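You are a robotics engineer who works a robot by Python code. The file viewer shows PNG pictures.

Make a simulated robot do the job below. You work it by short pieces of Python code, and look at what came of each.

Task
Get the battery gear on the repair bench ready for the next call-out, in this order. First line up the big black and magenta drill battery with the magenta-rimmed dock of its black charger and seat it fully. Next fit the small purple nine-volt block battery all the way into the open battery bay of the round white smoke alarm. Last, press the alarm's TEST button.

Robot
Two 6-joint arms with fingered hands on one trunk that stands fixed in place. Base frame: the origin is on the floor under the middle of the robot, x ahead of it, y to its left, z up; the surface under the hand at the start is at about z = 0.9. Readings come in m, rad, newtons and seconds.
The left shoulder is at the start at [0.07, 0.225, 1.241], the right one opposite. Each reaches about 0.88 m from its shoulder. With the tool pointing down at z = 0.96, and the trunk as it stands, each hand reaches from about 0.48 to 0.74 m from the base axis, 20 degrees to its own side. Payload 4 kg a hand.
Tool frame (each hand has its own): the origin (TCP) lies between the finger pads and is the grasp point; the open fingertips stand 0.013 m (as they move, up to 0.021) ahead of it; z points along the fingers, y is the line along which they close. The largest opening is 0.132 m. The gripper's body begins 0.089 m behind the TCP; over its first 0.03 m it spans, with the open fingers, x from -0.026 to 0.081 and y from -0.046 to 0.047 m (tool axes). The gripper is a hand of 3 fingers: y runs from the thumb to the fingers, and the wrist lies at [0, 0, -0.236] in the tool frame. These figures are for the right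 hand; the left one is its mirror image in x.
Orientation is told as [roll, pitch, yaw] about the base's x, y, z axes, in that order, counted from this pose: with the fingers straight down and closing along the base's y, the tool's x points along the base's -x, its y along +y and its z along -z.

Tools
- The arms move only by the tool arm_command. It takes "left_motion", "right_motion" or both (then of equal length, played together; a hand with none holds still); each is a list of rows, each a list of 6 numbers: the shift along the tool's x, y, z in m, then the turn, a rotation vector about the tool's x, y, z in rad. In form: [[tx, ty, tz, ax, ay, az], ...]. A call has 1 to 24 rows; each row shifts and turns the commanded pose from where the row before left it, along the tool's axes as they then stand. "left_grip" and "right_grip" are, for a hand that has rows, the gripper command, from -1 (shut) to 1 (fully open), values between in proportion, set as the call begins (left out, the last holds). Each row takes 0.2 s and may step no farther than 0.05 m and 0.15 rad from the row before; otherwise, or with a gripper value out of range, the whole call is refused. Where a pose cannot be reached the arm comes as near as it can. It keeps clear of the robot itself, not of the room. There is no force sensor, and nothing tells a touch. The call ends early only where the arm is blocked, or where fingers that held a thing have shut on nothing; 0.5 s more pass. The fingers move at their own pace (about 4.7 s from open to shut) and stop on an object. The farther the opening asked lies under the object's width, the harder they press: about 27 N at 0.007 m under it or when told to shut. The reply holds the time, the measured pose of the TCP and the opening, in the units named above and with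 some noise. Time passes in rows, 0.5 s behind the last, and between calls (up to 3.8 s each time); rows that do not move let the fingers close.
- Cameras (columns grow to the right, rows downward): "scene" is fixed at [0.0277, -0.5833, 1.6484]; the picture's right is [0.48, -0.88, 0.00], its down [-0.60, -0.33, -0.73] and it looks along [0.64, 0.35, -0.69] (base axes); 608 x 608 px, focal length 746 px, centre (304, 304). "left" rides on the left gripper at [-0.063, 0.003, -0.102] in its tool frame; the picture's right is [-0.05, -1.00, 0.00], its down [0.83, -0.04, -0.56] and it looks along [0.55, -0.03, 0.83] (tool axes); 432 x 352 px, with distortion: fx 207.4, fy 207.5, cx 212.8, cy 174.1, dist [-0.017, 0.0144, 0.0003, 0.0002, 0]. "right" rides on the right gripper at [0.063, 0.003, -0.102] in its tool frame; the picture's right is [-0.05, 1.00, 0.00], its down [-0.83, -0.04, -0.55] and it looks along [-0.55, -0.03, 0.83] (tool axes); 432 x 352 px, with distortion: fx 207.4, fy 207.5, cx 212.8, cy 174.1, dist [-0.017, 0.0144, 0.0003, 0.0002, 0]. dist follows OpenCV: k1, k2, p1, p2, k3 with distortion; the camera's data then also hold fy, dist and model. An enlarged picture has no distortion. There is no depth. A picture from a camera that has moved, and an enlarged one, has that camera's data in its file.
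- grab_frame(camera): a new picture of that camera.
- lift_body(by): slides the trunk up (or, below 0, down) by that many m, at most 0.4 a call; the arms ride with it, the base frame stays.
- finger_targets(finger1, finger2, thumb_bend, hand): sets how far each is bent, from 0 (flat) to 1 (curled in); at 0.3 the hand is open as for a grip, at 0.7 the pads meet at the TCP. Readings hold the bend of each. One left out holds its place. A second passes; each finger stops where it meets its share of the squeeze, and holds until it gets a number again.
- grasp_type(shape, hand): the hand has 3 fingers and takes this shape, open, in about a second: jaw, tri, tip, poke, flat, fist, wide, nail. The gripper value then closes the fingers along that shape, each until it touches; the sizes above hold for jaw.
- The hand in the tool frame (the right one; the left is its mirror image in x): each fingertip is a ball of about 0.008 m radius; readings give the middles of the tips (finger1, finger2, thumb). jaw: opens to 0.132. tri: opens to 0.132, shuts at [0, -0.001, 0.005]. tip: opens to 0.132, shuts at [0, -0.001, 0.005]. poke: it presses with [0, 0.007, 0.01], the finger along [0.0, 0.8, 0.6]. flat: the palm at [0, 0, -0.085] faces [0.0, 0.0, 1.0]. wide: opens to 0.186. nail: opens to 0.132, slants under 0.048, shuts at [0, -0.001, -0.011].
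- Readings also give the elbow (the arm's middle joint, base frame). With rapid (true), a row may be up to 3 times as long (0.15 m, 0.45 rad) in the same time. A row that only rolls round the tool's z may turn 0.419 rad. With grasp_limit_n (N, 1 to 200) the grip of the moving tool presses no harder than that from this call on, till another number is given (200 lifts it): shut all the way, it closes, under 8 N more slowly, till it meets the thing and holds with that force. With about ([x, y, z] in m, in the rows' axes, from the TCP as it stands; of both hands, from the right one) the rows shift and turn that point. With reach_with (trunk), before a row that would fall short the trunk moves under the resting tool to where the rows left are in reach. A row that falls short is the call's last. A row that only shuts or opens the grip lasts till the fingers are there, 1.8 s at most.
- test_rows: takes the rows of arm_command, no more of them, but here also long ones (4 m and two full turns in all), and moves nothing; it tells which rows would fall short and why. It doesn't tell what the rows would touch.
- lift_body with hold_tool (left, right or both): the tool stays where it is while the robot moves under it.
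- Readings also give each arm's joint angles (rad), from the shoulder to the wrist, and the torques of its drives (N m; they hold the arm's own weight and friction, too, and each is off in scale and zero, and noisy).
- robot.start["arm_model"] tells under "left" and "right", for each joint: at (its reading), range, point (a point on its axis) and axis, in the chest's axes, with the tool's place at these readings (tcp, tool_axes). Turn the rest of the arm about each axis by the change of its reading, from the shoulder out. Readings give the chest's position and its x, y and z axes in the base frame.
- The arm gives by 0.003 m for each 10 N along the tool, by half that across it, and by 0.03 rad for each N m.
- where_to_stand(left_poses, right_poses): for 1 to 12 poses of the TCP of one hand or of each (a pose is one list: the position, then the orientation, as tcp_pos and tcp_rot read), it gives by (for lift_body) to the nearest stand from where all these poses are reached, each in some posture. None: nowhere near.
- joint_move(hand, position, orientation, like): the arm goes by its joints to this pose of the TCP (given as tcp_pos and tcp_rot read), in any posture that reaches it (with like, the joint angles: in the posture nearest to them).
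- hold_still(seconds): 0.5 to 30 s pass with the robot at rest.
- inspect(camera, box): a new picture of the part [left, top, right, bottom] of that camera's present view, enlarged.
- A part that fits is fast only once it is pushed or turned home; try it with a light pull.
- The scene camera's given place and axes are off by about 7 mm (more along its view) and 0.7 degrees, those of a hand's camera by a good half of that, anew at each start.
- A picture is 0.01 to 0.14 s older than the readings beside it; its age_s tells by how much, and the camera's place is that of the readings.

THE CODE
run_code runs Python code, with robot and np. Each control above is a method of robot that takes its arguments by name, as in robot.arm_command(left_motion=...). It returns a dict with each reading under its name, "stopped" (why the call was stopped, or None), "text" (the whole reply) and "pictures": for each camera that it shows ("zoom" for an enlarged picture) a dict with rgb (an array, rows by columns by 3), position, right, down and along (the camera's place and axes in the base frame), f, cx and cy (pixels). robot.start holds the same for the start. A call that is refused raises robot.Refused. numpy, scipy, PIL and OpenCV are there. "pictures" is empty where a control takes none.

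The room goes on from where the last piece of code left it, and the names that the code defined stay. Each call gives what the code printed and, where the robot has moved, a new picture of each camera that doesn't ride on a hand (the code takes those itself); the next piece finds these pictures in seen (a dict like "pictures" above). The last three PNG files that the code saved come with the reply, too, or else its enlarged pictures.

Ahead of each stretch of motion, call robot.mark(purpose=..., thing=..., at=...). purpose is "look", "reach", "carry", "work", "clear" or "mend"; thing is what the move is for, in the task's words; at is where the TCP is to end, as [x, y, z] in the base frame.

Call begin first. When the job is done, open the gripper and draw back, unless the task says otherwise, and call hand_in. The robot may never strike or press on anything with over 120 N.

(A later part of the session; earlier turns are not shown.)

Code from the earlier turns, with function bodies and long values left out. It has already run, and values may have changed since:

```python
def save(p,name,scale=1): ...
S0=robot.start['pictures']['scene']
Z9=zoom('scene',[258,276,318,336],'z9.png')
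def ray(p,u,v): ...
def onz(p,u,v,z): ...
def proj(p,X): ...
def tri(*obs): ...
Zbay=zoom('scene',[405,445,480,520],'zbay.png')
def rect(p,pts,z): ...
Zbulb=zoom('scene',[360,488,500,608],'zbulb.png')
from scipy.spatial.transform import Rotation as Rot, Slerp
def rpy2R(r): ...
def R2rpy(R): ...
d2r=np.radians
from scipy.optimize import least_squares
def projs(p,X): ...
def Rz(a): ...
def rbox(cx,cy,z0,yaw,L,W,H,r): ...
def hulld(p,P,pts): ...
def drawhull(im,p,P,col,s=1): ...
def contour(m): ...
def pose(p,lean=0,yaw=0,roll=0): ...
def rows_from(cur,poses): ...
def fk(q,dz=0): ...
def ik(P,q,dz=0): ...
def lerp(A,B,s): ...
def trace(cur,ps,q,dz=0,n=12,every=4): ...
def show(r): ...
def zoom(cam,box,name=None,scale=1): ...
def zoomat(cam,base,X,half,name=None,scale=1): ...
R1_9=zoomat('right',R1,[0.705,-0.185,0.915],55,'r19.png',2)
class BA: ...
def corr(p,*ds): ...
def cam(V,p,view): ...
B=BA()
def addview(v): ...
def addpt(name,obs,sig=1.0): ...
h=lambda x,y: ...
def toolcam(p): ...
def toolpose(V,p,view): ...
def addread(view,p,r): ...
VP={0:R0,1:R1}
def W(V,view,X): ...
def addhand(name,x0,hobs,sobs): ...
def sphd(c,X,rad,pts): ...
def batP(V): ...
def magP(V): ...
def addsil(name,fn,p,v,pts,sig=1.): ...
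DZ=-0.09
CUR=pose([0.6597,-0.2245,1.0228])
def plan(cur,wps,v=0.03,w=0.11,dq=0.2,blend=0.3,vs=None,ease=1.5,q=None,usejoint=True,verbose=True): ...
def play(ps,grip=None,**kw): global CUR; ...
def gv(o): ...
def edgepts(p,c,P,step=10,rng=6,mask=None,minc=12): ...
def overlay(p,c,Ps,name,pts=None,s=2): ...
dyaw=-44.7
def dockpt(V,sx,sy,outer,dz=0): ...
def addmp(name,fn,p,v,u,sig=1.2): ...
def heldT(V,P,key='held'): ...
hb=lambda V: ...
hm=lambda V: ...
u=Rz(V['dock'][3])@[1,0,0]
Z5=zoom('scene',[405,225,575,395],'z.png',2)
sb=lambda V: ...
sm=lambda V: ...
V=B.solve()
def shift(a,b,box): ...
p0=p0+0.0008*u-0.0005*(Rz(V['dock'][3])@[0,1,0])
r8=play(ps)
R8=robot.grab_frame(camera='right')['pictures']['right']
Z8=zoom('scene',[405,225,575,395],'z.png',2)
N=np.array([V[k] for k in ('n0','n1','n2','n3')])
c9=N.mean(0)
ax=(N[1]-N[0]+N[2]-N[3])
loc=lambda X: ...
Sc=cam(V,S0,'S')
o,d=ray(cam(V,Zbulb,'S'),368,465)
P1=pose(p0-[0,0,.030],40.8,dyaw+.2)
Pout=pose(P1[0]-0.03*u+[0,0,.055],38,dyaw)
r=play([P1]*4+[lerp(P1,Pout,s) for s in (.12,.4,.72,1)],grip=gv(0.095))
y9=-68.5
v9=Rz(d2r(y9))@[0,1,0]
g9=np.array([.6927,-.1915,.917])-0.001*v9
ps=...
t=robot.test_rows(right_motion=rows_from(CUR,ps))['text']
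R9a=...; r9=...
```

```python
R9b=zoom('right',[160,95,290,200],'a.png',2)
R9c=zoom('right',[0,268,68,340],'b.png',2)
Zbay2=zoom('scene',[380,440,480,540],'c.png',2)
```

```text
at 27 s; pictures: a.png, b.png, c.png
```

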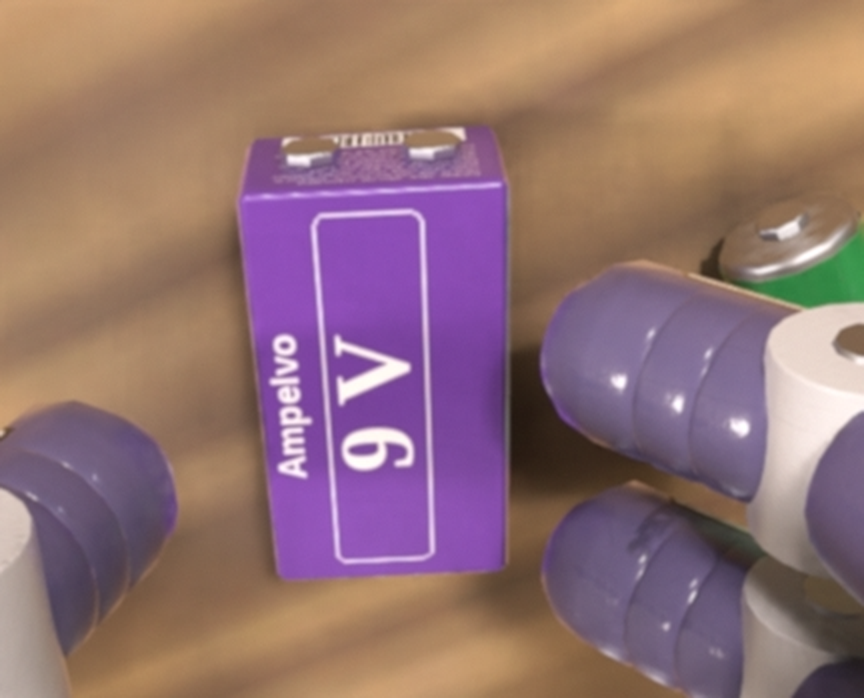

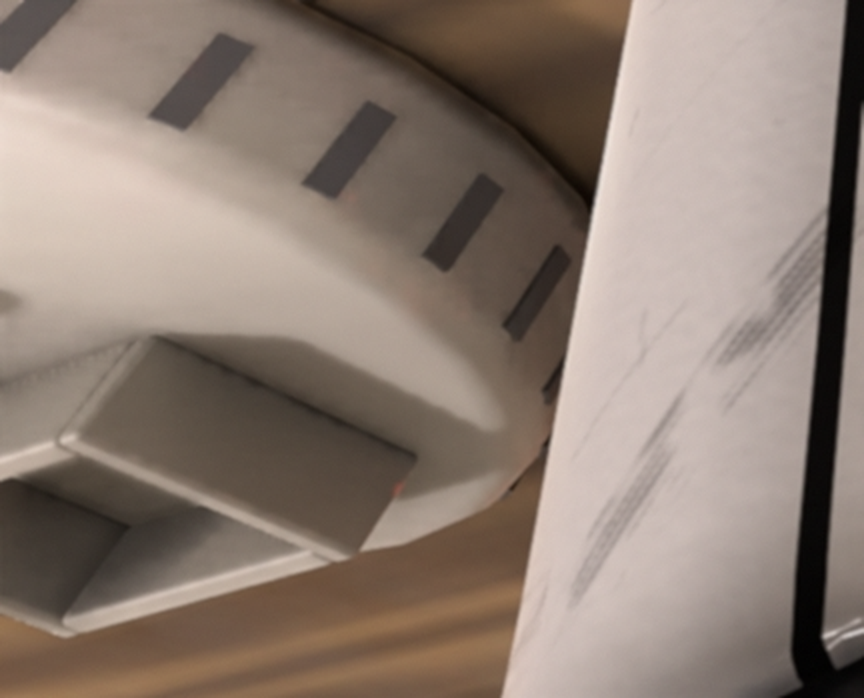

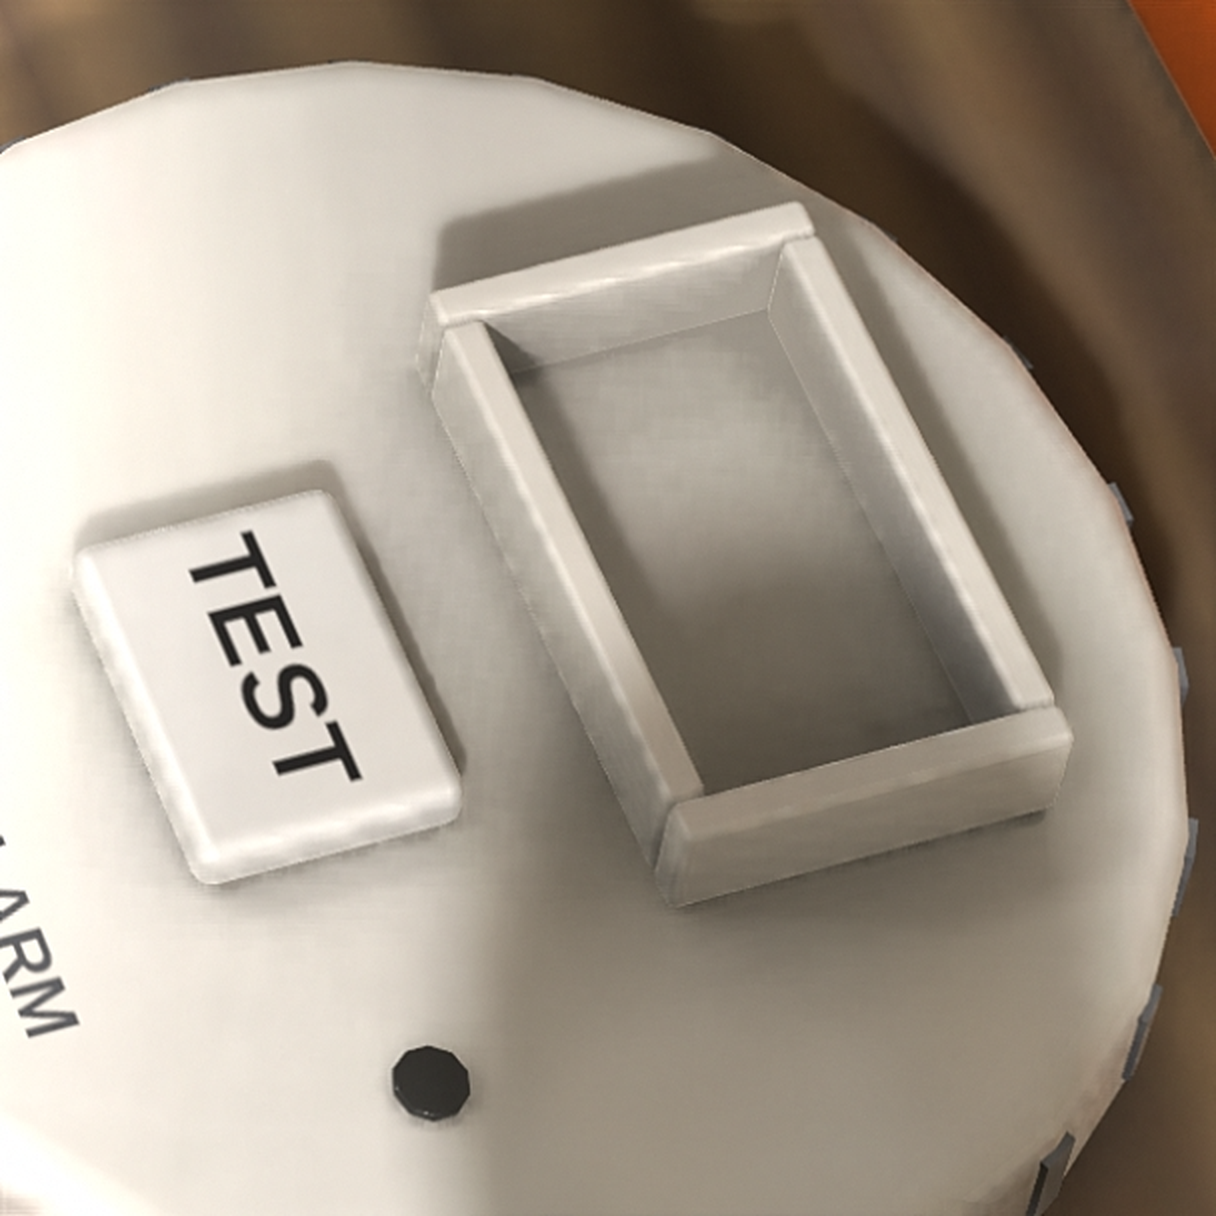

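```python
VP[9]=R9a;addread(9,R9a,r9)
for k,uu in [('n3',h(237,197)),('n0',h(509,182)),('n1',h(507,571)),('n2',h(278,580))]: addpt(k,[(R9b,9,uu)],1.2)
B.par('bay',[.5,-.495,.945,d2r(45),.051,.030,.0036,.011])
def baypt(V,sx,sy,outer,low=0):
    x=V['bay'];t=x[6]*outer
    return x[:3]+Rz(x[3])@[sx*(x[4]/2+t),sy*(x[5]/2+t),-low*x[7]]
for p,v,L in [(Zbay2,'S',[((1,1,0),h(483,319)),((1,-1,0),h(786,242)),((-1,-1,0),h(1023,709)),((-1,1,0),h(705,795)),((1,-1,0,1),h(768,308)),((-1,1,1,1),h(672,908)),((-1,-1,1,1),h(1055,807)),((1,1,1),h(430,293)),((1,-1,1),h(803,199))]),
  (R9c,9,[((1,1,1),h(78,440)),((1,-1,1),h(356,558)),((1,1,1,1),h(156,335)),((1,-1,1,1),h(417,456)),((-1,-1,0,1),h(130,526)),((-1,-1,0),h(62,625))])]:
    for k,uu in L: addmp(f'bay{k}@{v}',lambda V,k=k:baypt(V,*k),p,v,uu,1.5 if v=='S' else 2.5)
V=B.solve();B.pr('scene','mount','v9','zb','bay','n0','n1','n2','n3')
tp,tR=toolpose(V,R9a,9);print(tp,np.degrees(R2rpy(tR)),CUR[0])
N=np.array([V[k] for k in ('n0','n1','n2','n3')]);print((N-tp)@tR,((N-tp)@tR).mean(0))
c=cam(V,R9b,9)
for k,uu in (('n3',h(252,140)),('n0',h(494,125))):
    o,d=ray(c,*uu);s=(V[k]-o)[:2]@d[:2]/(d[:2]@d[:2]);print('bottom',o+s*d)
c=cam(V,Z9,'S')
for k,uu in (('n3',(131,391)),('n2',(451,419))):
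    o,d=ray(c,*uu);s=(V[k]-o)[:2]@d[:2]/(d[:2]@d[:2]);print('bottom',o+s*d)
ct=cam(V,toolcam(R9a),None)
for uu,x in ((h(585,293),V['hf1'][0]),(h(293,351),V['ht1'][0])):
    o,d=ray(ct,*uu);print('hub',o+d*(x-o[0])/d[0])
```

```text
cost 137.53459765392554 n 487 144
big: [('batS', 2.2), ('bat1', 2.8), ('bat2', 4.8), ('mag2', 3.2), ('read5', 2.2)]
scene [-0.0005 -0.0008  0.0031 -0.0048 -0.004  -0.0064] +- [0.0021 0.0018 0.0015 0.0019 0.0022 0.0015]
mount [-0.0001 -0.0034 -0.0037 -0.0021 -0.0063  0.0049] +- [0.0005 0.0005 0.0004 0.0019 0.0024 0.0018]
v9 [-0.0001 -0.0003  0.      0.0015 -0.0004 -0.0014] +- [0.0004 0.0004 0.0004 0.0014 0.0014 0.0012]
zb [0.8999] +- [0.0006]
bay [ 0.5076 -0.4935  0.9341  0.785   0.0521  0.0304  0.0036  0.0115] +- [0.0008 0.0006 0.0008 0.0036 0.0003 0.0002 0.0001 0.0003]
n0 [ 0.6959 -0.1661  0.9168] +- [0.0005 0.0005 0.0008]
n1 [ 0.7124 -0.2079  0.9168] +- [0.0005 0.0004 0.0008]
n2 [ 0.6887 -0.2172  0.9172] +- [0.0005 0.0004 0.0007]
n3 [ 0.6723 -0.1754  0.9173] +- [0.0005 0.0004 0.0008]
[ 0.6902 -0.1922  0.9393] [ -0.1775  -0.0586 -68.4547] [ 0.6918 -0.1919  0.939 ]
[[ 0.0222  0.015   0.0225]
 [-0.0228  0.015   0.0225]
 [-0.0228 -0.0105  0.0222]
 [ 0.0221 -0.0104  0.022 ]] [-0.0003  0.0022  0.0223]
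bottom [ 0.6724 -0.1754  0.9001]
bottom [ 0.696 -0.166  0.9  ]
bottom [ 0.6721 -0.1752  0.9008]
bottom [ 0.6888 -0.2175  0.901 ]
hub [ 0.0209  0.0391 -0.0118]
hub [ 0.0097 -0.0349 -0.0144]
at 27 s; pictures: none, as the robot has not moved
```

```python
pa=CUR[0]+0.0017*v9
G9=pose(pa-[0,0,.0226],0,y9)
robot.mark(purpose='reach',thing='nine-volt block battery',at=G9[0].tolist())
r=play([pose(pa-[0,0,d],0,y9) for d in (.003,.009,.015,.020,.0226)])
r10=play([G9],grip=-1,grasp_limit_n=10)
R10=robot.grab_frame(camera='right')['pictures']['right']
R10b=zoom('right',[150,105,300,225],'a.png',2)
Z10=zoom('scene',[245,245,335,335],'z.png',2)
```

```text
t 28.7 stopped None pos [0.6899, -0.1926, 0.9163] rot [ -0.1   0.  -68.4] open 0.0338
 q [2.051, -0.061, 0.0, 0.918, 0.03, -1.112, -0.335] tau [24.28, 0.42, 1.33, -3.85, 0.12, -0.24, 0.14] chest [0.022, -0.0007, 1.152]
 tips [[0.0119, 0.0239, 0.0052], [-0.0122, 0.0255, 0.0047], [0.0008, -0.0262, 0.0037]] [0.6, 0.6, 0.6]
 err mm [-3.5 -1.4 -0.1] rot [-0.04  0.11  0.15]
["right joints allow a turn about the tool's z of: [3.316, -2.618]"]
t 30.0 stopped None pos [0.6923, -0.1925, 0.9153] rot [  0.   -0.1 -68.4] open 0.0233
 q [2.047, -0.061, 0.0, 0.913, 0.03, -1.114, -0.335] tau [23.53, 0.46, 1.71, -4.27, 0.08, -0.12, 0.01] chest [0.022, -0.0007, 1.152]
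 tips [[0.0122, 0.0192, 0.0051], [-0.0125, 0.0186, 0.0051], [-0.0002, -0.0199, 0.0036]] [0.64, 0.64, 0.63]
 err mm [-1.1 -1.3 -1.1] rot [-0.11 -0.04  0.15]
["right joints allow a turn about the tool's z of: [3.316, -2.618]"]
at 30 s; pictures: scene, a.png, z.png
```

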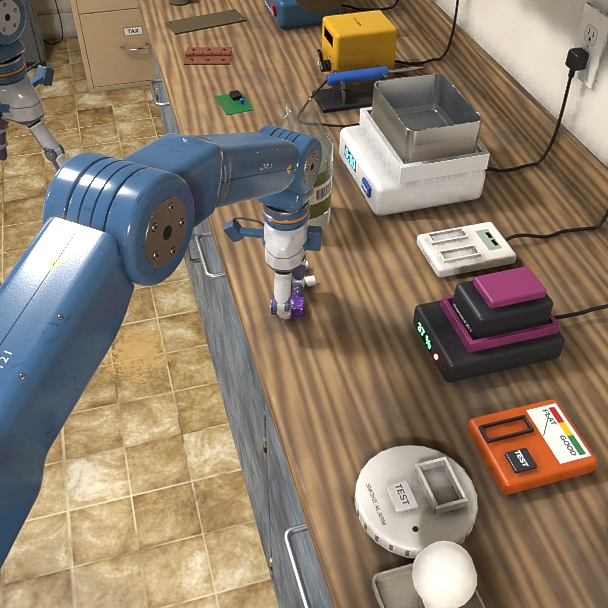

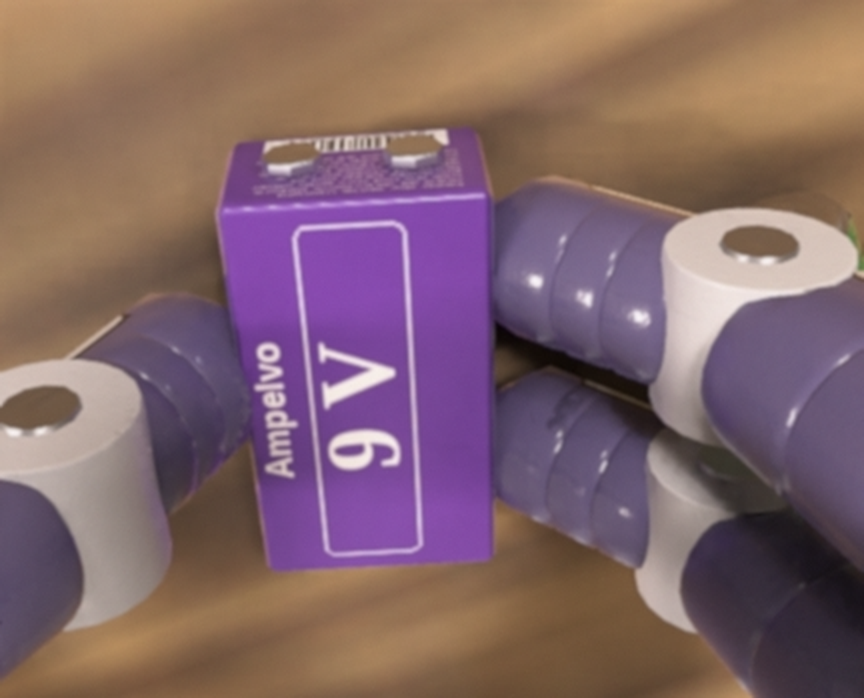

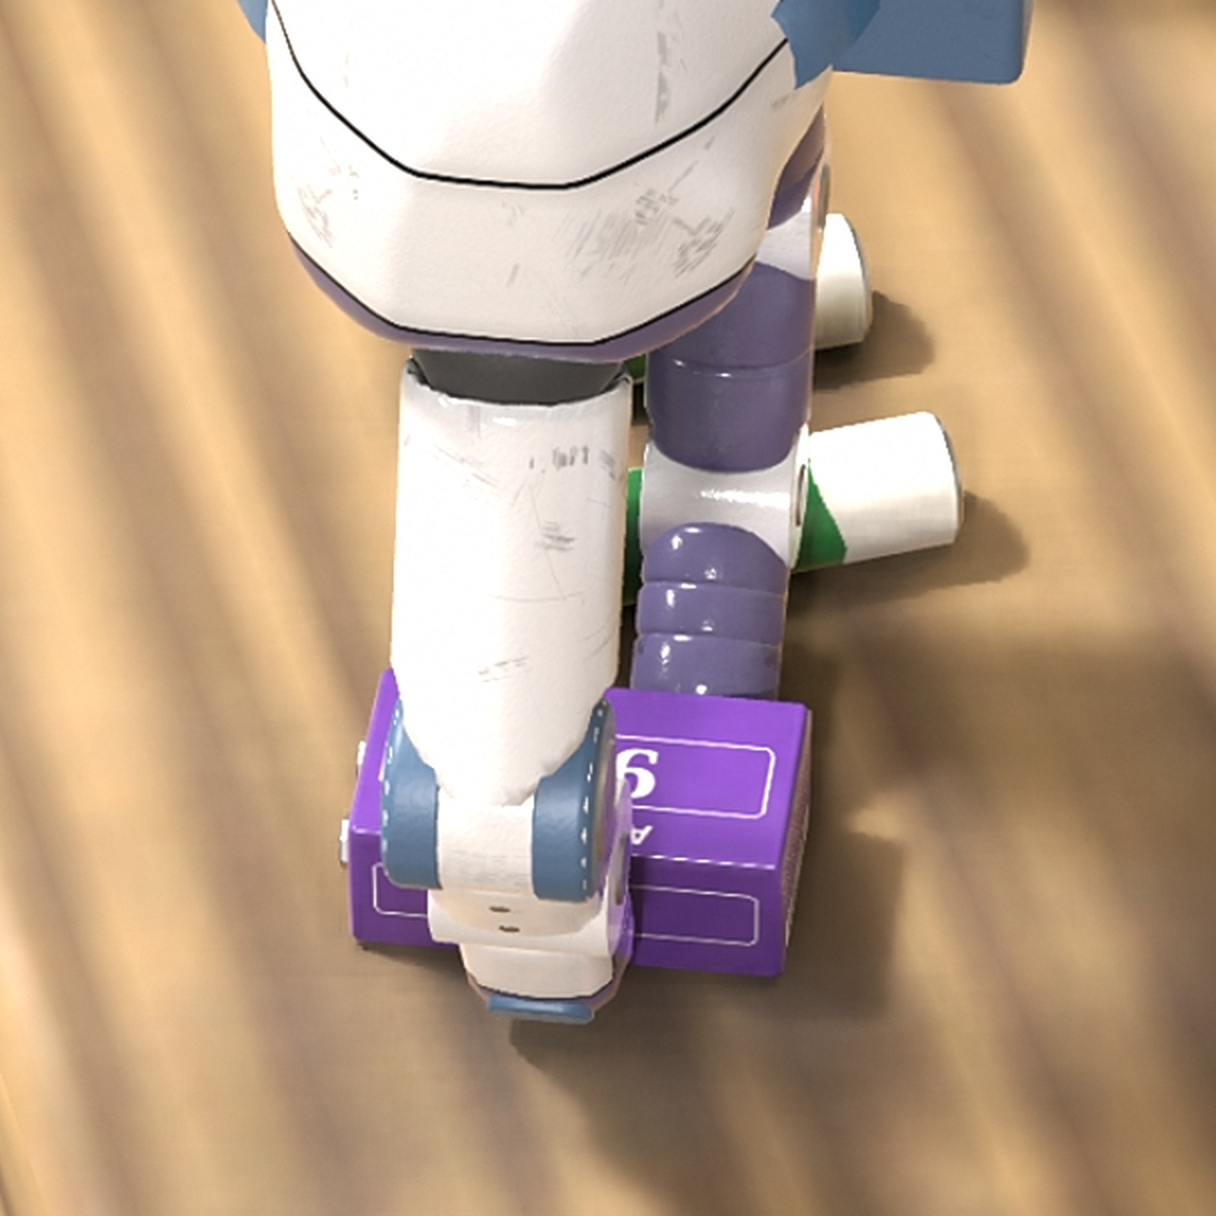

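```python
ub=Rz(d2r(45))@[1,0,0];vb=Rz(d2r(45))@[0,1,0]
pb=np.array([V['bay'][0],V['bay'][1],0.962])-0.001*ub+[0.001,0.0005,0]
ps=plan(CUR,[pose(CUR[0]+[-.004,-.005,.07],0,y9-2),pose(pb+[.004,.007,.03],0,-135),pose(pb,0,-135)],vs=[.02,.036,.014],blend=0.35)
t=robot.test_rows(right_motion=rows_from(CUR,ps))['text'];print(t)
if 'every row' in t and len(ps)<=24:
    robot.mark(purpose='carry',thing='nine-volt block battery',at=[pb[0],pb[1],0.947])
    r11=play(ps)
    R11=robot.grab_frame(camera='right')['pictures']['right'];save(R11,'r.png',2)
    R11b=zoom('right',[140,70,300,200],'a.png',2)
    Z11=zoom('scene',[380,420,490,530],'z.png',2)
```

```text
rows 19 q end [ 2.57  0.77  0.    1.46 -0.72 -1.08  0.7 ] min [ 1.9  -0.06  0.    0.66 -0.72 -1.31 -0.33] max [ 2.59  0.77  0.    1.46  0.02 -1.06  0.7 ]
every row is in reach
right fingertips at the last pose, as now bent (base frame): [[0.529, -0.499, 0.956], [0.512, -0.516, 0.956], [0.493, -0.48, 0.957]]
t 34.2 stopped None pos [0.5073, -0.4959, 0.9604] rot [  -0.3   -0.1 -135. ] open 0.023
 q [2.679, 0.855, 0.0, 1.552, -0.848, -1.105, 0.77] tau [13.7, -11.96, 1.66, -2.39, 0.09, -0.13, 0.01] chest [0.0218, -0.0009, 1.152]
 tips [[0.0119, 0.0177, 0.0058], [-0.0125, 0.0186, 0.0051], [-0.0002, -0.0199, 0.0036]] [0.64, 0.64, 0.63]
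 err mm [-0.6 -2.2 -1.6] rot [0.16 0.24 0.01]
["right joints allow a turn about the tool's z of: [2.269, -3.665]"]
at 34 s; pictures: scene, r.png, a.png, z.png
```

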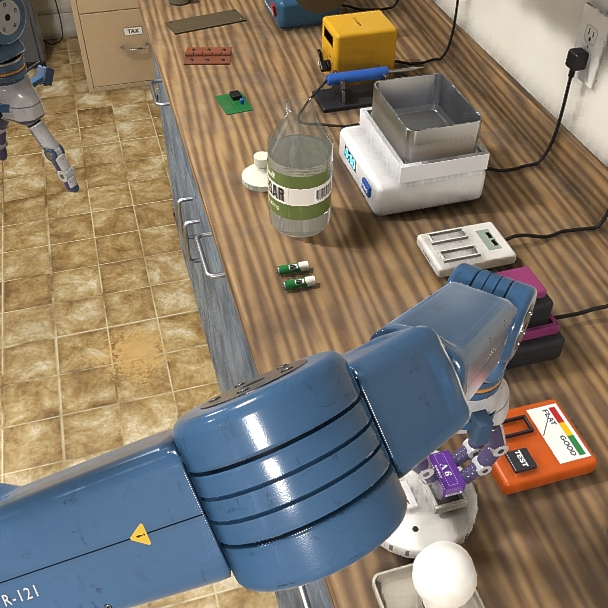

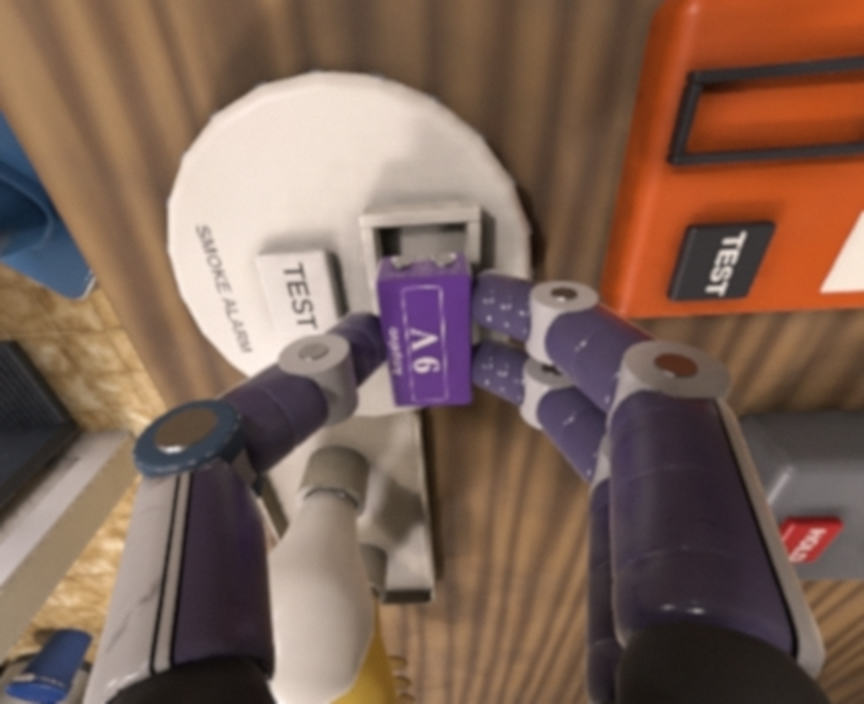

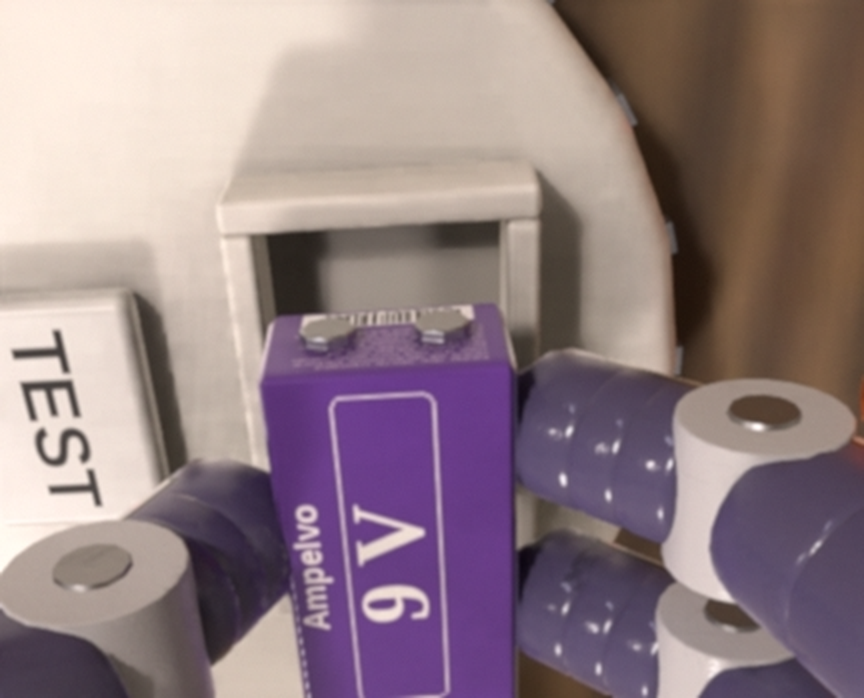

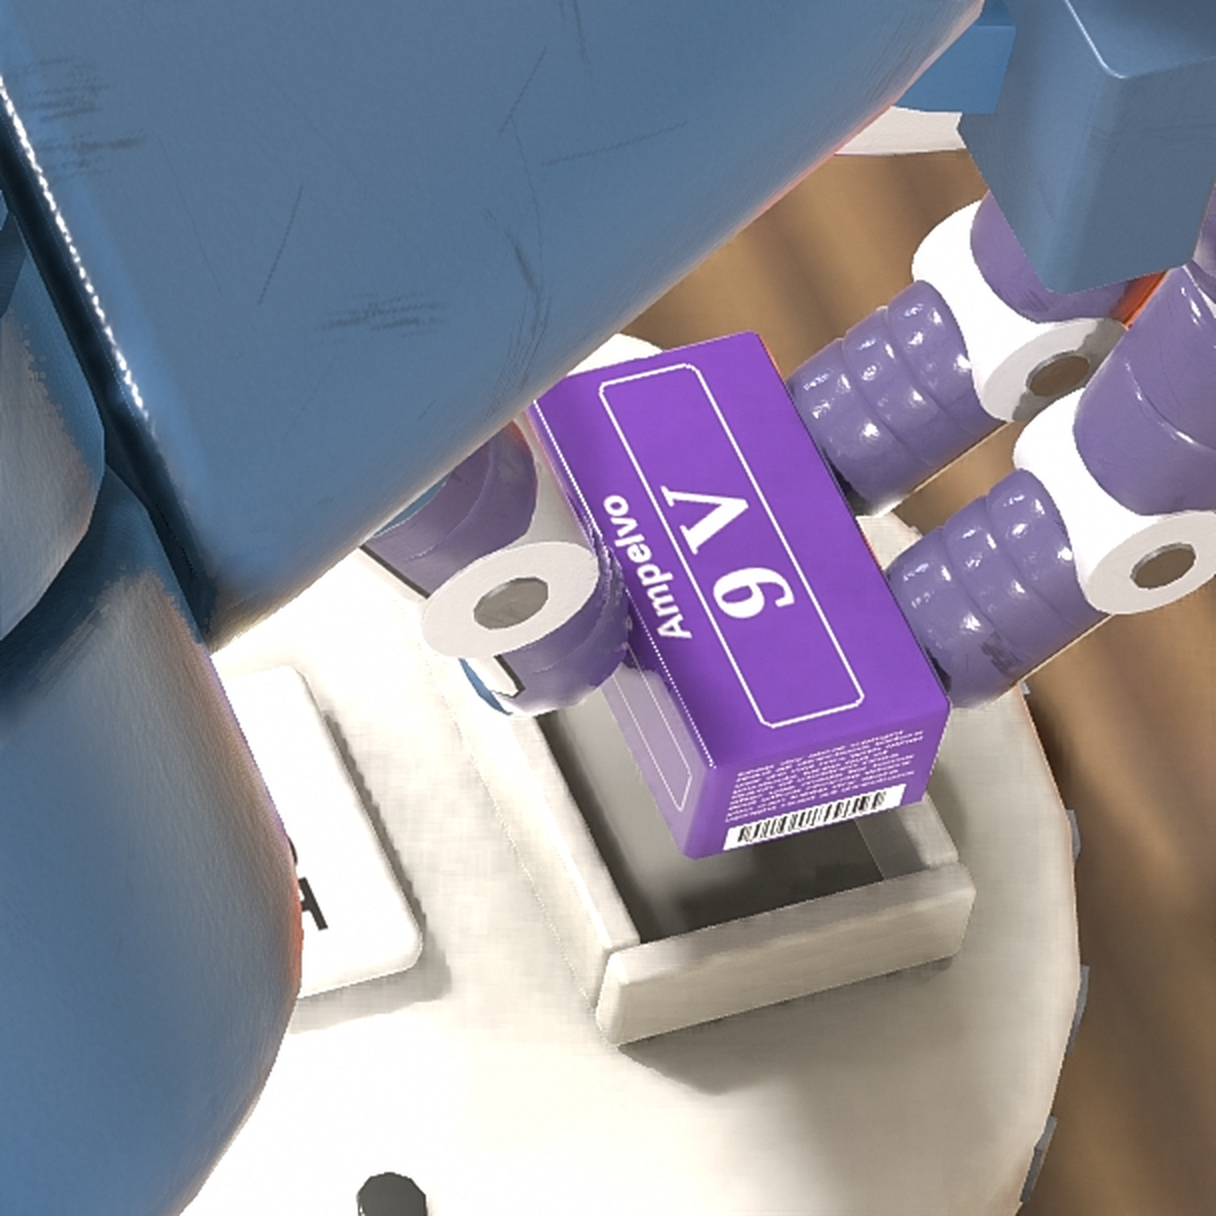

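```python
VP[11]=R11;addread(11,R11,r11)
B.par('d9',[.045,.0255,.017],.0003);B.par('h9',[.507,-.495,.944,0,0,0])
def p9(V,sx,sy,top,key='h9'):
    y=V[key];d=V['d9'];return y[:3]+Rz(d2r(45))@Rot.from_rotvec(y[3:]).as_matrix()@[sx*d[0]/2,sy*d[1]/2,top*d[2]]
for p,v,L in [(Z11,'S',[((1,-1,1),h(755,330)),((-1,-1,1),h(949,702)),((-1,1,1),h(710,768)),((-1,1,0),h(690,860)),((-1,-1,0),h(921,799))]),
   (R11b,11,[((1,1,1),h(260,376)),((1,-1,1),h(514,362)),((1,1,0),h(273,316)),((1,-1,0),h(498,302))]),(R11,11,[((-1,1,1),h(395,406)),((-1,-1,1),h(472,404))])]:
    for k,uu in L: addmp(f'h9{k}@{v}',lambda V,k=k:p9(V,*k),p,v,uu,1.2)
for p,v,L in [(R11b,11,[((1,1,0),h(254,235)),((1,-1,0),h(506,219)),((1,1,1),h(217,207)),((1,-1,1),h(543,189))]),(Z11,'S',[((-1,1,0),h(640,941)),((-1,-1,0),h(929,865)),((-1,1,1,1),h(612,1047)),((-1,-1,1,1),h(959,955))])]:
    for k,uu in L: addmp(f'bay{k}@{v}b',lambda V,k=k:baypt(V,*k),p,v,uu,1.2)
addpt('T1',[(Zbay2,'S',h(191,577)),(R11b,11,h(12,354))]);addpt('T2',[(Zbay2,'S',h(275,770)),(R11b,11,h(49,489))])
V=B.solve();B.pr('bay','h9','d9','T1','T2','v11')
print('rel',Rz(V['bay'][3]).T@(V['h9'][:3]-V['bay'][:3]),np.degrees(V['h9'][3:]),np.degrees(V['bay'][3]))
tp,tR=toolpose(V,R11,11);print(tp,CUR[0]);print('tips z',(np.array(r11['right_fingertips'])@tR.T+tp)[:,2])
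zbt=(V['T1'][2]+V['T2'][2])/2
BT=rect(cam(V,Zbay2,'S'),[h(74,550),h(326,484),h(464,800),h(205,868)],zbt).mean(0)
```

```text
cost 149.2367900934339 n 548 165
big: [('batS', 2.2), ('bat1', 2.9), ('bat2', 4.7), ('mag2', 3.2), ('read5', 2.2)]
bay [ 0.5078 -0.4936  0.9339  0.7853  0.052   0.0303  0.0036  0.0116] +- [0.0004 0.0004 0.0007 0.0028 0.0002 0.0002 0.0001 0.0003]
h9 [ 0.5068 -0.4956  0.9448  0.0106  0.0031  0.0089] +- [0.0004 0.0004 0.0007 0.0089 0.0087 0.0047]
d9 [0.045  0.0252 0.0167] +- [0.0002 0.0002 0.0002]
T1 [ 0.4803 -0.4511  0.9284] +- [0.0004 0.0004 0.0007]
T2 [ 0.4658 -0.4657  0.9282] +- [0.0004 0.0004 0.0007]
v11 [ 0.0001  0.      0.0004  0.0014 -0.0002 -0.0019] +- [0.0004 0.0004 0.0004 0.0015 0.0014 0.0015]
rel [-0.0022 -0.0007  0.0109] [0.6048 0.1749 0.5093] 44.99456958404999
[ 0.5074 -0.4957  0.9608] [ 0.5079 -0.4937  0.962 ]
tips z [0.9549 0.9557 0.9573]
c [ 0.4744 -0.4611  0.9283] len [0.0248, 0.034, 0.0247, 0.0338] ang [-44.6, -135.6, 134.9, 44.4]
at 34 s; pictures: none, as the robot has not moved
```

```python
pc=CUR[0]+0.0013*ub+0.0007*vb
robot.mark(purpose='carry',thing='nine-volt block battery',at=(pc-[0,0,.014]).tolist())
r12=play([pose(pc-[0,0,d],0,-135.4) for d in (.002,.006,.010,.0125,.014)])
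R12b=zoom('right',[140,85,300,215],'a.png',2)
Z12=zoom('scene',[380,420,490,530],'z.png',2)
X=V['h9'][:3];print(shift(Z11,Z12,(345,270,440,375)),'expected',projs(cam(V,Z11,'S'),X+0.0013*ub+0.0007*vb-[0,0,.014])-projs(cam(V,Z11,'S'),X))
```

```text
t 35.5 stopped None pos [0.5073, -0.491, 0.9476] rot [   0.     0.  -135.3] open 0.023
 q [2.658, 0.857, 0.0, 1.571, -0.859, -1.07, 0.791] tau [12.66, -11.14, 1.84, -1.8, 0.36, -0.05, 0.01] chest [0.0216, -0.0007, 1.1521]
 tips [[0.0119, 0.0177, 0.0058], [-0.0125, 0.0186, 0.0051], [-0.0002, -0.0199, 0.0036]] [0.64, 0.64, 0.63]
 err mm [-1.   1.3 -0.4] rot [0.   0.   0.12]
["right joints allow a turn about the tool's z of: [2.269, -3.665]"]
[-26.99  28.64   0.9 ] expected [-15.018   34.6398]
at 35 s; pictures: scene, a.png, z.png
```

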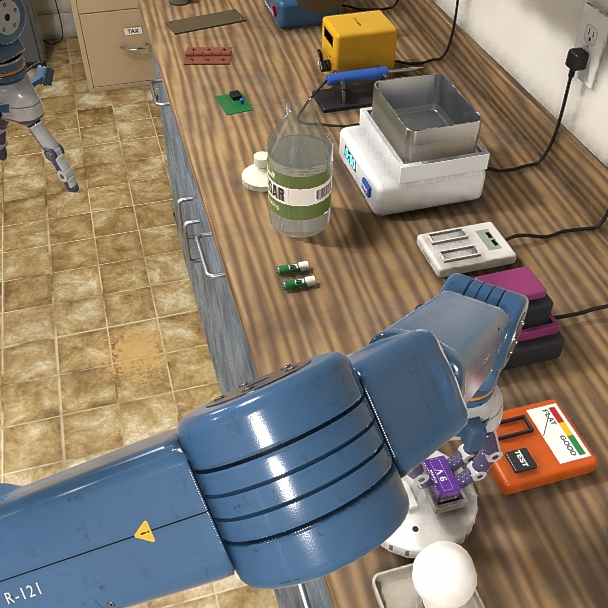

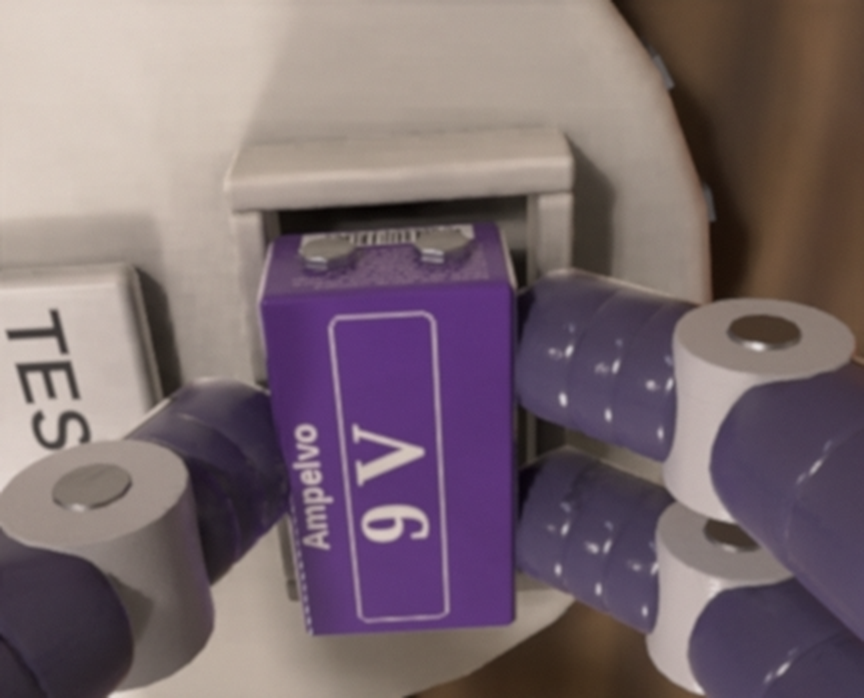

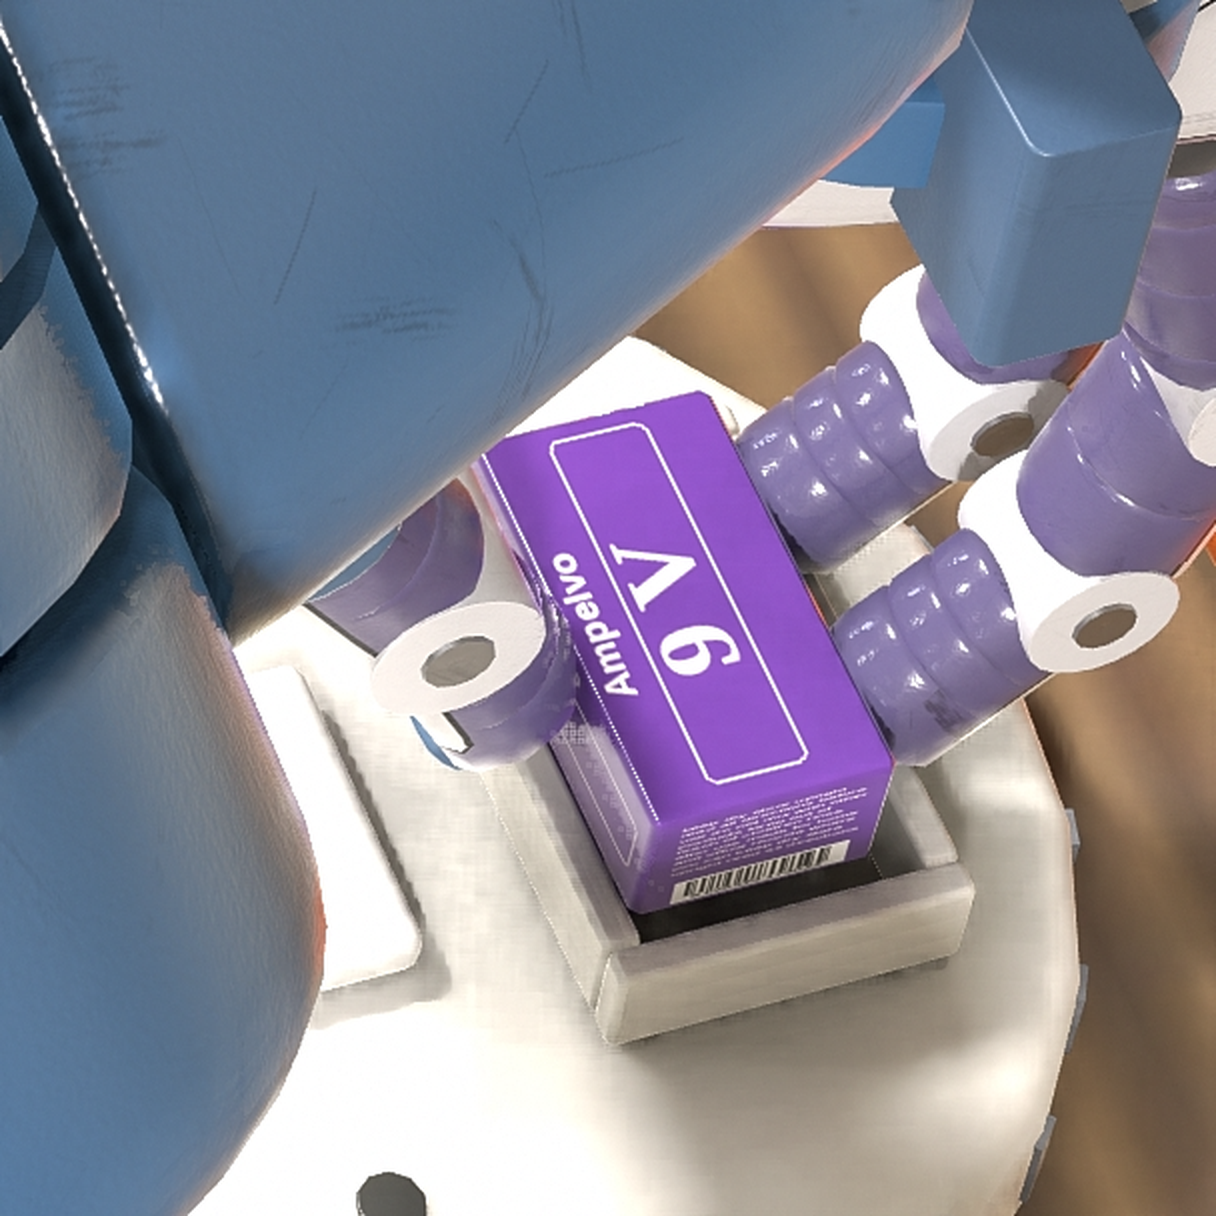

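```python
def fit9(obs,bayobs=()):
    def f(x):
        U=dict(V);U['h9']=x[:6];U['vt']=x[6:]
        return np.concatenate([projs(cam(U,p,v),p9(U,*k))-uu for p,v,k,uu in obs]+[projs(cam(U,p,v),baypt(U,*k))-uu for p,v,k,uu in bayobs]+[x[6:]/np.array([.0007]*3+[.002]*3)])
    s=least_squares(f,np.r_[V['h9']-[0,0,.014,0,0,0],np.zeros(6)],x_scale='jac')
    print('rel',Rz(V['bay'][3]).T@(s.x[:3]-V['bay'][:3]),np.degrees(s.x[3:6]),'res',np.abs(s.fun).max().round(1));return s.x[:6]
x12=fit9([(Z12,'S',k,uu) for k,uu in [((1,-1,1),h(704,389)),((-1,-1,1),h(894,760)),((-1,1,1),h(656,825)),((-1,1,0),h(635,916)),((-1,-1,0),h(866,855))]]+[(R12b,'t',k,uu) for k,uu in [((1,1,1),h(259,296)),((1,-1,1),h(513,281)),((1,1,0),h(272,237)),((1,-1,0),h(497,222))]],
 [(R12b,'t',k,uu) for k,uu in [((1,1,0),h(262,209)),((1,-1,0),h(537,193)),((1,1,1),h(223,180)),((1,-1,1),h(576,161))]])
```

```text
rel [ 0.0001  0.002  -0.0015] [0.4745 0.222  0.1077] res 1.6
at 35 s; pictures: none, as the robot has not moved
```

```python
Pin=pose(CUR[0]-0.0012*vb-[0,0,.0008],0,-135.4)
robot.mark(purpose='carry',thing='nine-volt block battery',at=Pin[0].tolist())
r=play([Pin])
Z13=zoom('scene',[380,420,490,530])
s=shift(Z12,Z13,(320,300,415,400));print(s)
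if -3<s[0]<24 and s[1]>-4:
    r13=play([Pin],grip=gv(0.033))
    R13b=zoom('right',[140,70,300,200],'a.png',2)
Z13b=zoom('scene',[380,440,490,550],'z.png',2)
```

```text
t 35.9 stopped None pos [0.507, -0.4942, 0.9493] rot [   0.     0.  -135.3] open 0.0231
 q [2.655, 0.859, 0.0, 1.566, -0.857, -1.07, 0.787] tau [12.4, -10.82, 1.8, -2.34, -0.05, -0.21, -0.02] chest [0.0215, -0.0001, 1.1521]
 tips [[0.0119, 0.0177, 0.0058], [-0.012, 0.0185, 0.0053], [-0.0002, -0.0199, 0.0036]] [0.64, 0.64, 0.63]
 err mm [-2.2 -1.1  2.1] rot [0.   0.   0.12]
["right joints allow a turn about the tool's z of: [2.269, -3.665]"]
[3.24 0.88 0.97]
t 37.1 stopped None pos [0.5064, -0.4926, 0.9465] rot [  -0.1    0.1 -135.3] open 0.0322
 q [2.653, 0.86, 0.0, 1.564, -0.857, -1.068, 0.784] tau [14.56, -11.6, 1.35, -2.14, 0.08, -0.14, 0.07] chest [0.0218, -0.0007, 1.152]
 tips [[0.0119, 0.0235, 0.0052], [-0.0118, 0.0241, 0.0053], [0.0003, -0.025, 0.0036]] [0.61, 0.6, 0.6]
 err mm [-2.8  0.5 -0.7] rot [ 0.16 -0.    0.12]
["right joints allow a turn about the tool's z of: [2.269, -3.665]"]
at 37 s; pictures: scene, a.png, z.png
```

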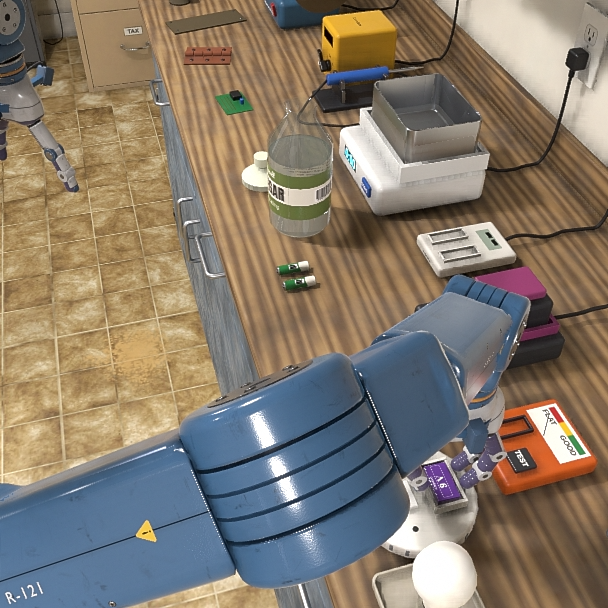

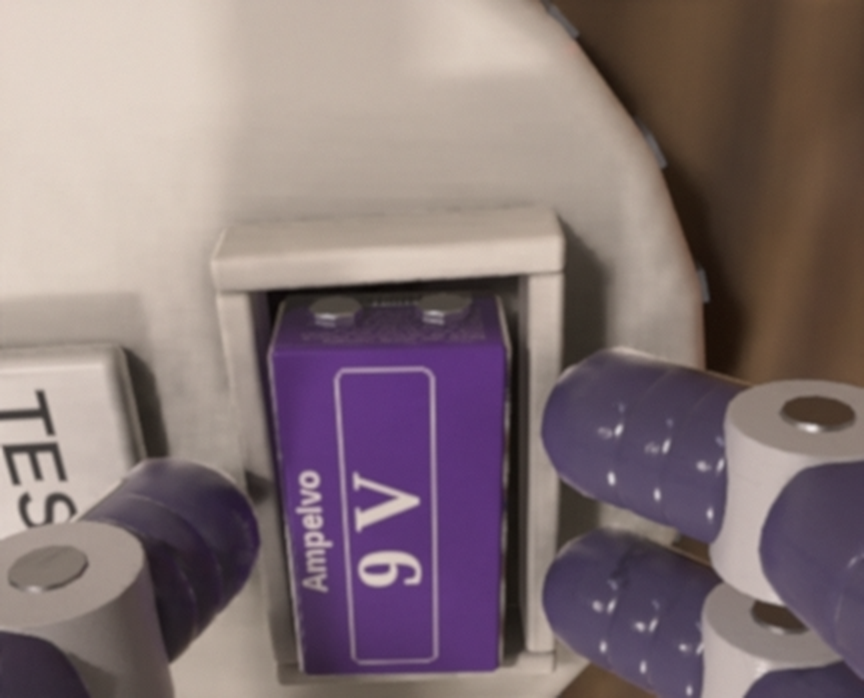

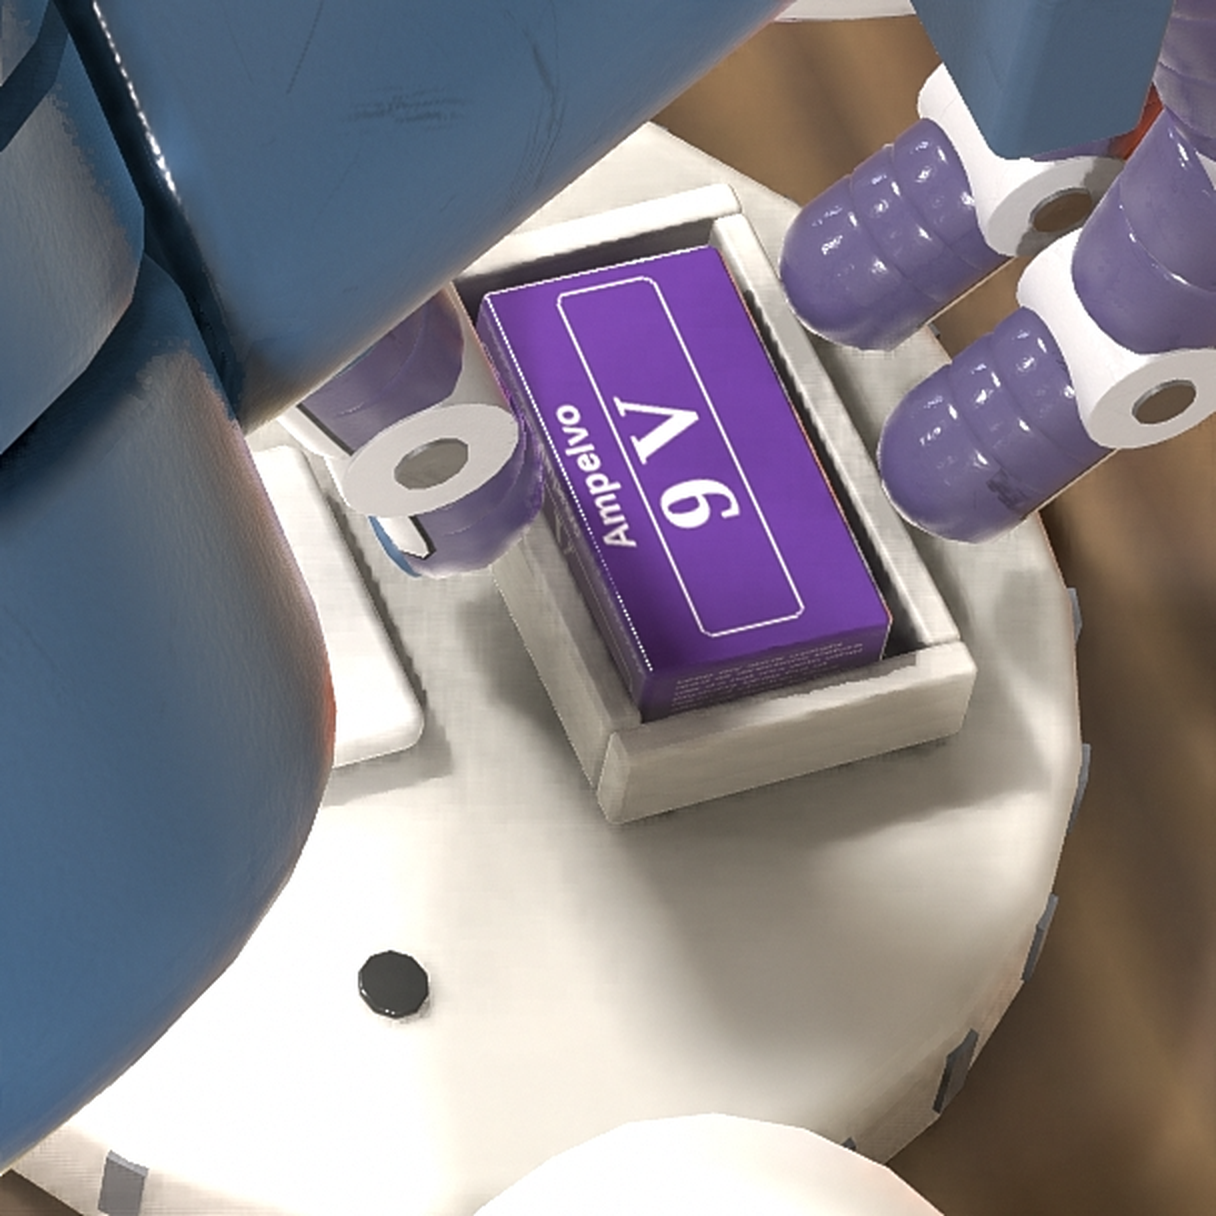

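```python
x13=fit9([(Z13b,'S',k,uu) for k,uu in [((1,-1,1),h(712,244)),((-1,-1,1),h(890,621)),((-1,1,1),h(651,673)),((1,1,1),h(483,295))]]+[(R13b,'t',k,uu) for k,uu in [((1,1,1),h(269,349)),((1,-1,1),h(510,345)),((-1,1,1),h(301,675)),((-1,-1,1),h(502,671))]],
 [(R13b,'t',k,uu) for k,uu in [((1,1,0),h(250,291)),((1,-1,0),h(526,274)),((1,1,1),h(211,262)),((1,-1,1),h(565,241))]])
up=pose(CUR[0]+[0,0,.032]+0.007*vb,0,-135.4)
robot.mark(purpose='work',thing='nine-volt block battery',at=[float(x13[0]+.007*vb[0]),float(x13[1]+.007*vb[1]),0.949])
r=play([pose(CUR[0]+[0,0,.006],0,-135.4),pose(CUR[0]+[0,0,.018]+0.002*vb,0,-135.4),lerp(CUR,up,.87),up])
r14=robot.grasp_type(shape='poke',hand='right');show(r14)
R14=robot.grab_frame(camera='right')['pictures']['right'];save(R14,'r.png',2)
Z14=zoom('scene',[380,400,530,550],'z.png',2)
```

```text
rel [-0.0018  0.0011 -0.012 ] [ 0.4297  0.139  -1.7184] res 1.9
t 38.4 stopped None pos [0.5042, -0.489, 0.9781] rot [  -0.1    0.  -135.3] open 0.032
 q [2.731, 0.85, 0.0, 1.578, -0.853, -1.138, 0.796] tau [13.14, -11.67, 1.73, -2.44, 0.2, -0.25, -0.01] chest [0.022, -0.0009, 1.152]
 tips [[0.0119, 0.0235, 0.0052], [-0.0118, 0.0241, 0.0053], [0.0003, -0.025, 0.0036]] [0.6, 0.6, 0.6]
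 err mm [-0.  -0.8 -1.1] rot [0.08 0.08 0.12]
["right joints allow a turn about the tool's z of: [2.269, -3.665]"]
t 40.0 stopped None pos [0.5042, -0.4889, 0.978] rot [  -0.1    0.  -135.3] open 0.0003
 q [2.73, 0.85, 0.0, 1.578, -0.852, -1.138, 0.796] tau [13.46, -11.51, 1.08, -2.46, 0.04, -0.04, 0.07] chest [0.0219, -0.0008, 1.152]
 tips [[0.0121, 0.0162, -0.0185], [-0.0119, 0.0152, -0.0187], [-0.0002, 0.0247, -0.0147]] [0.73, 0.73, 1.0]
at 40 s; pictures: scene, r.png, z.png
```

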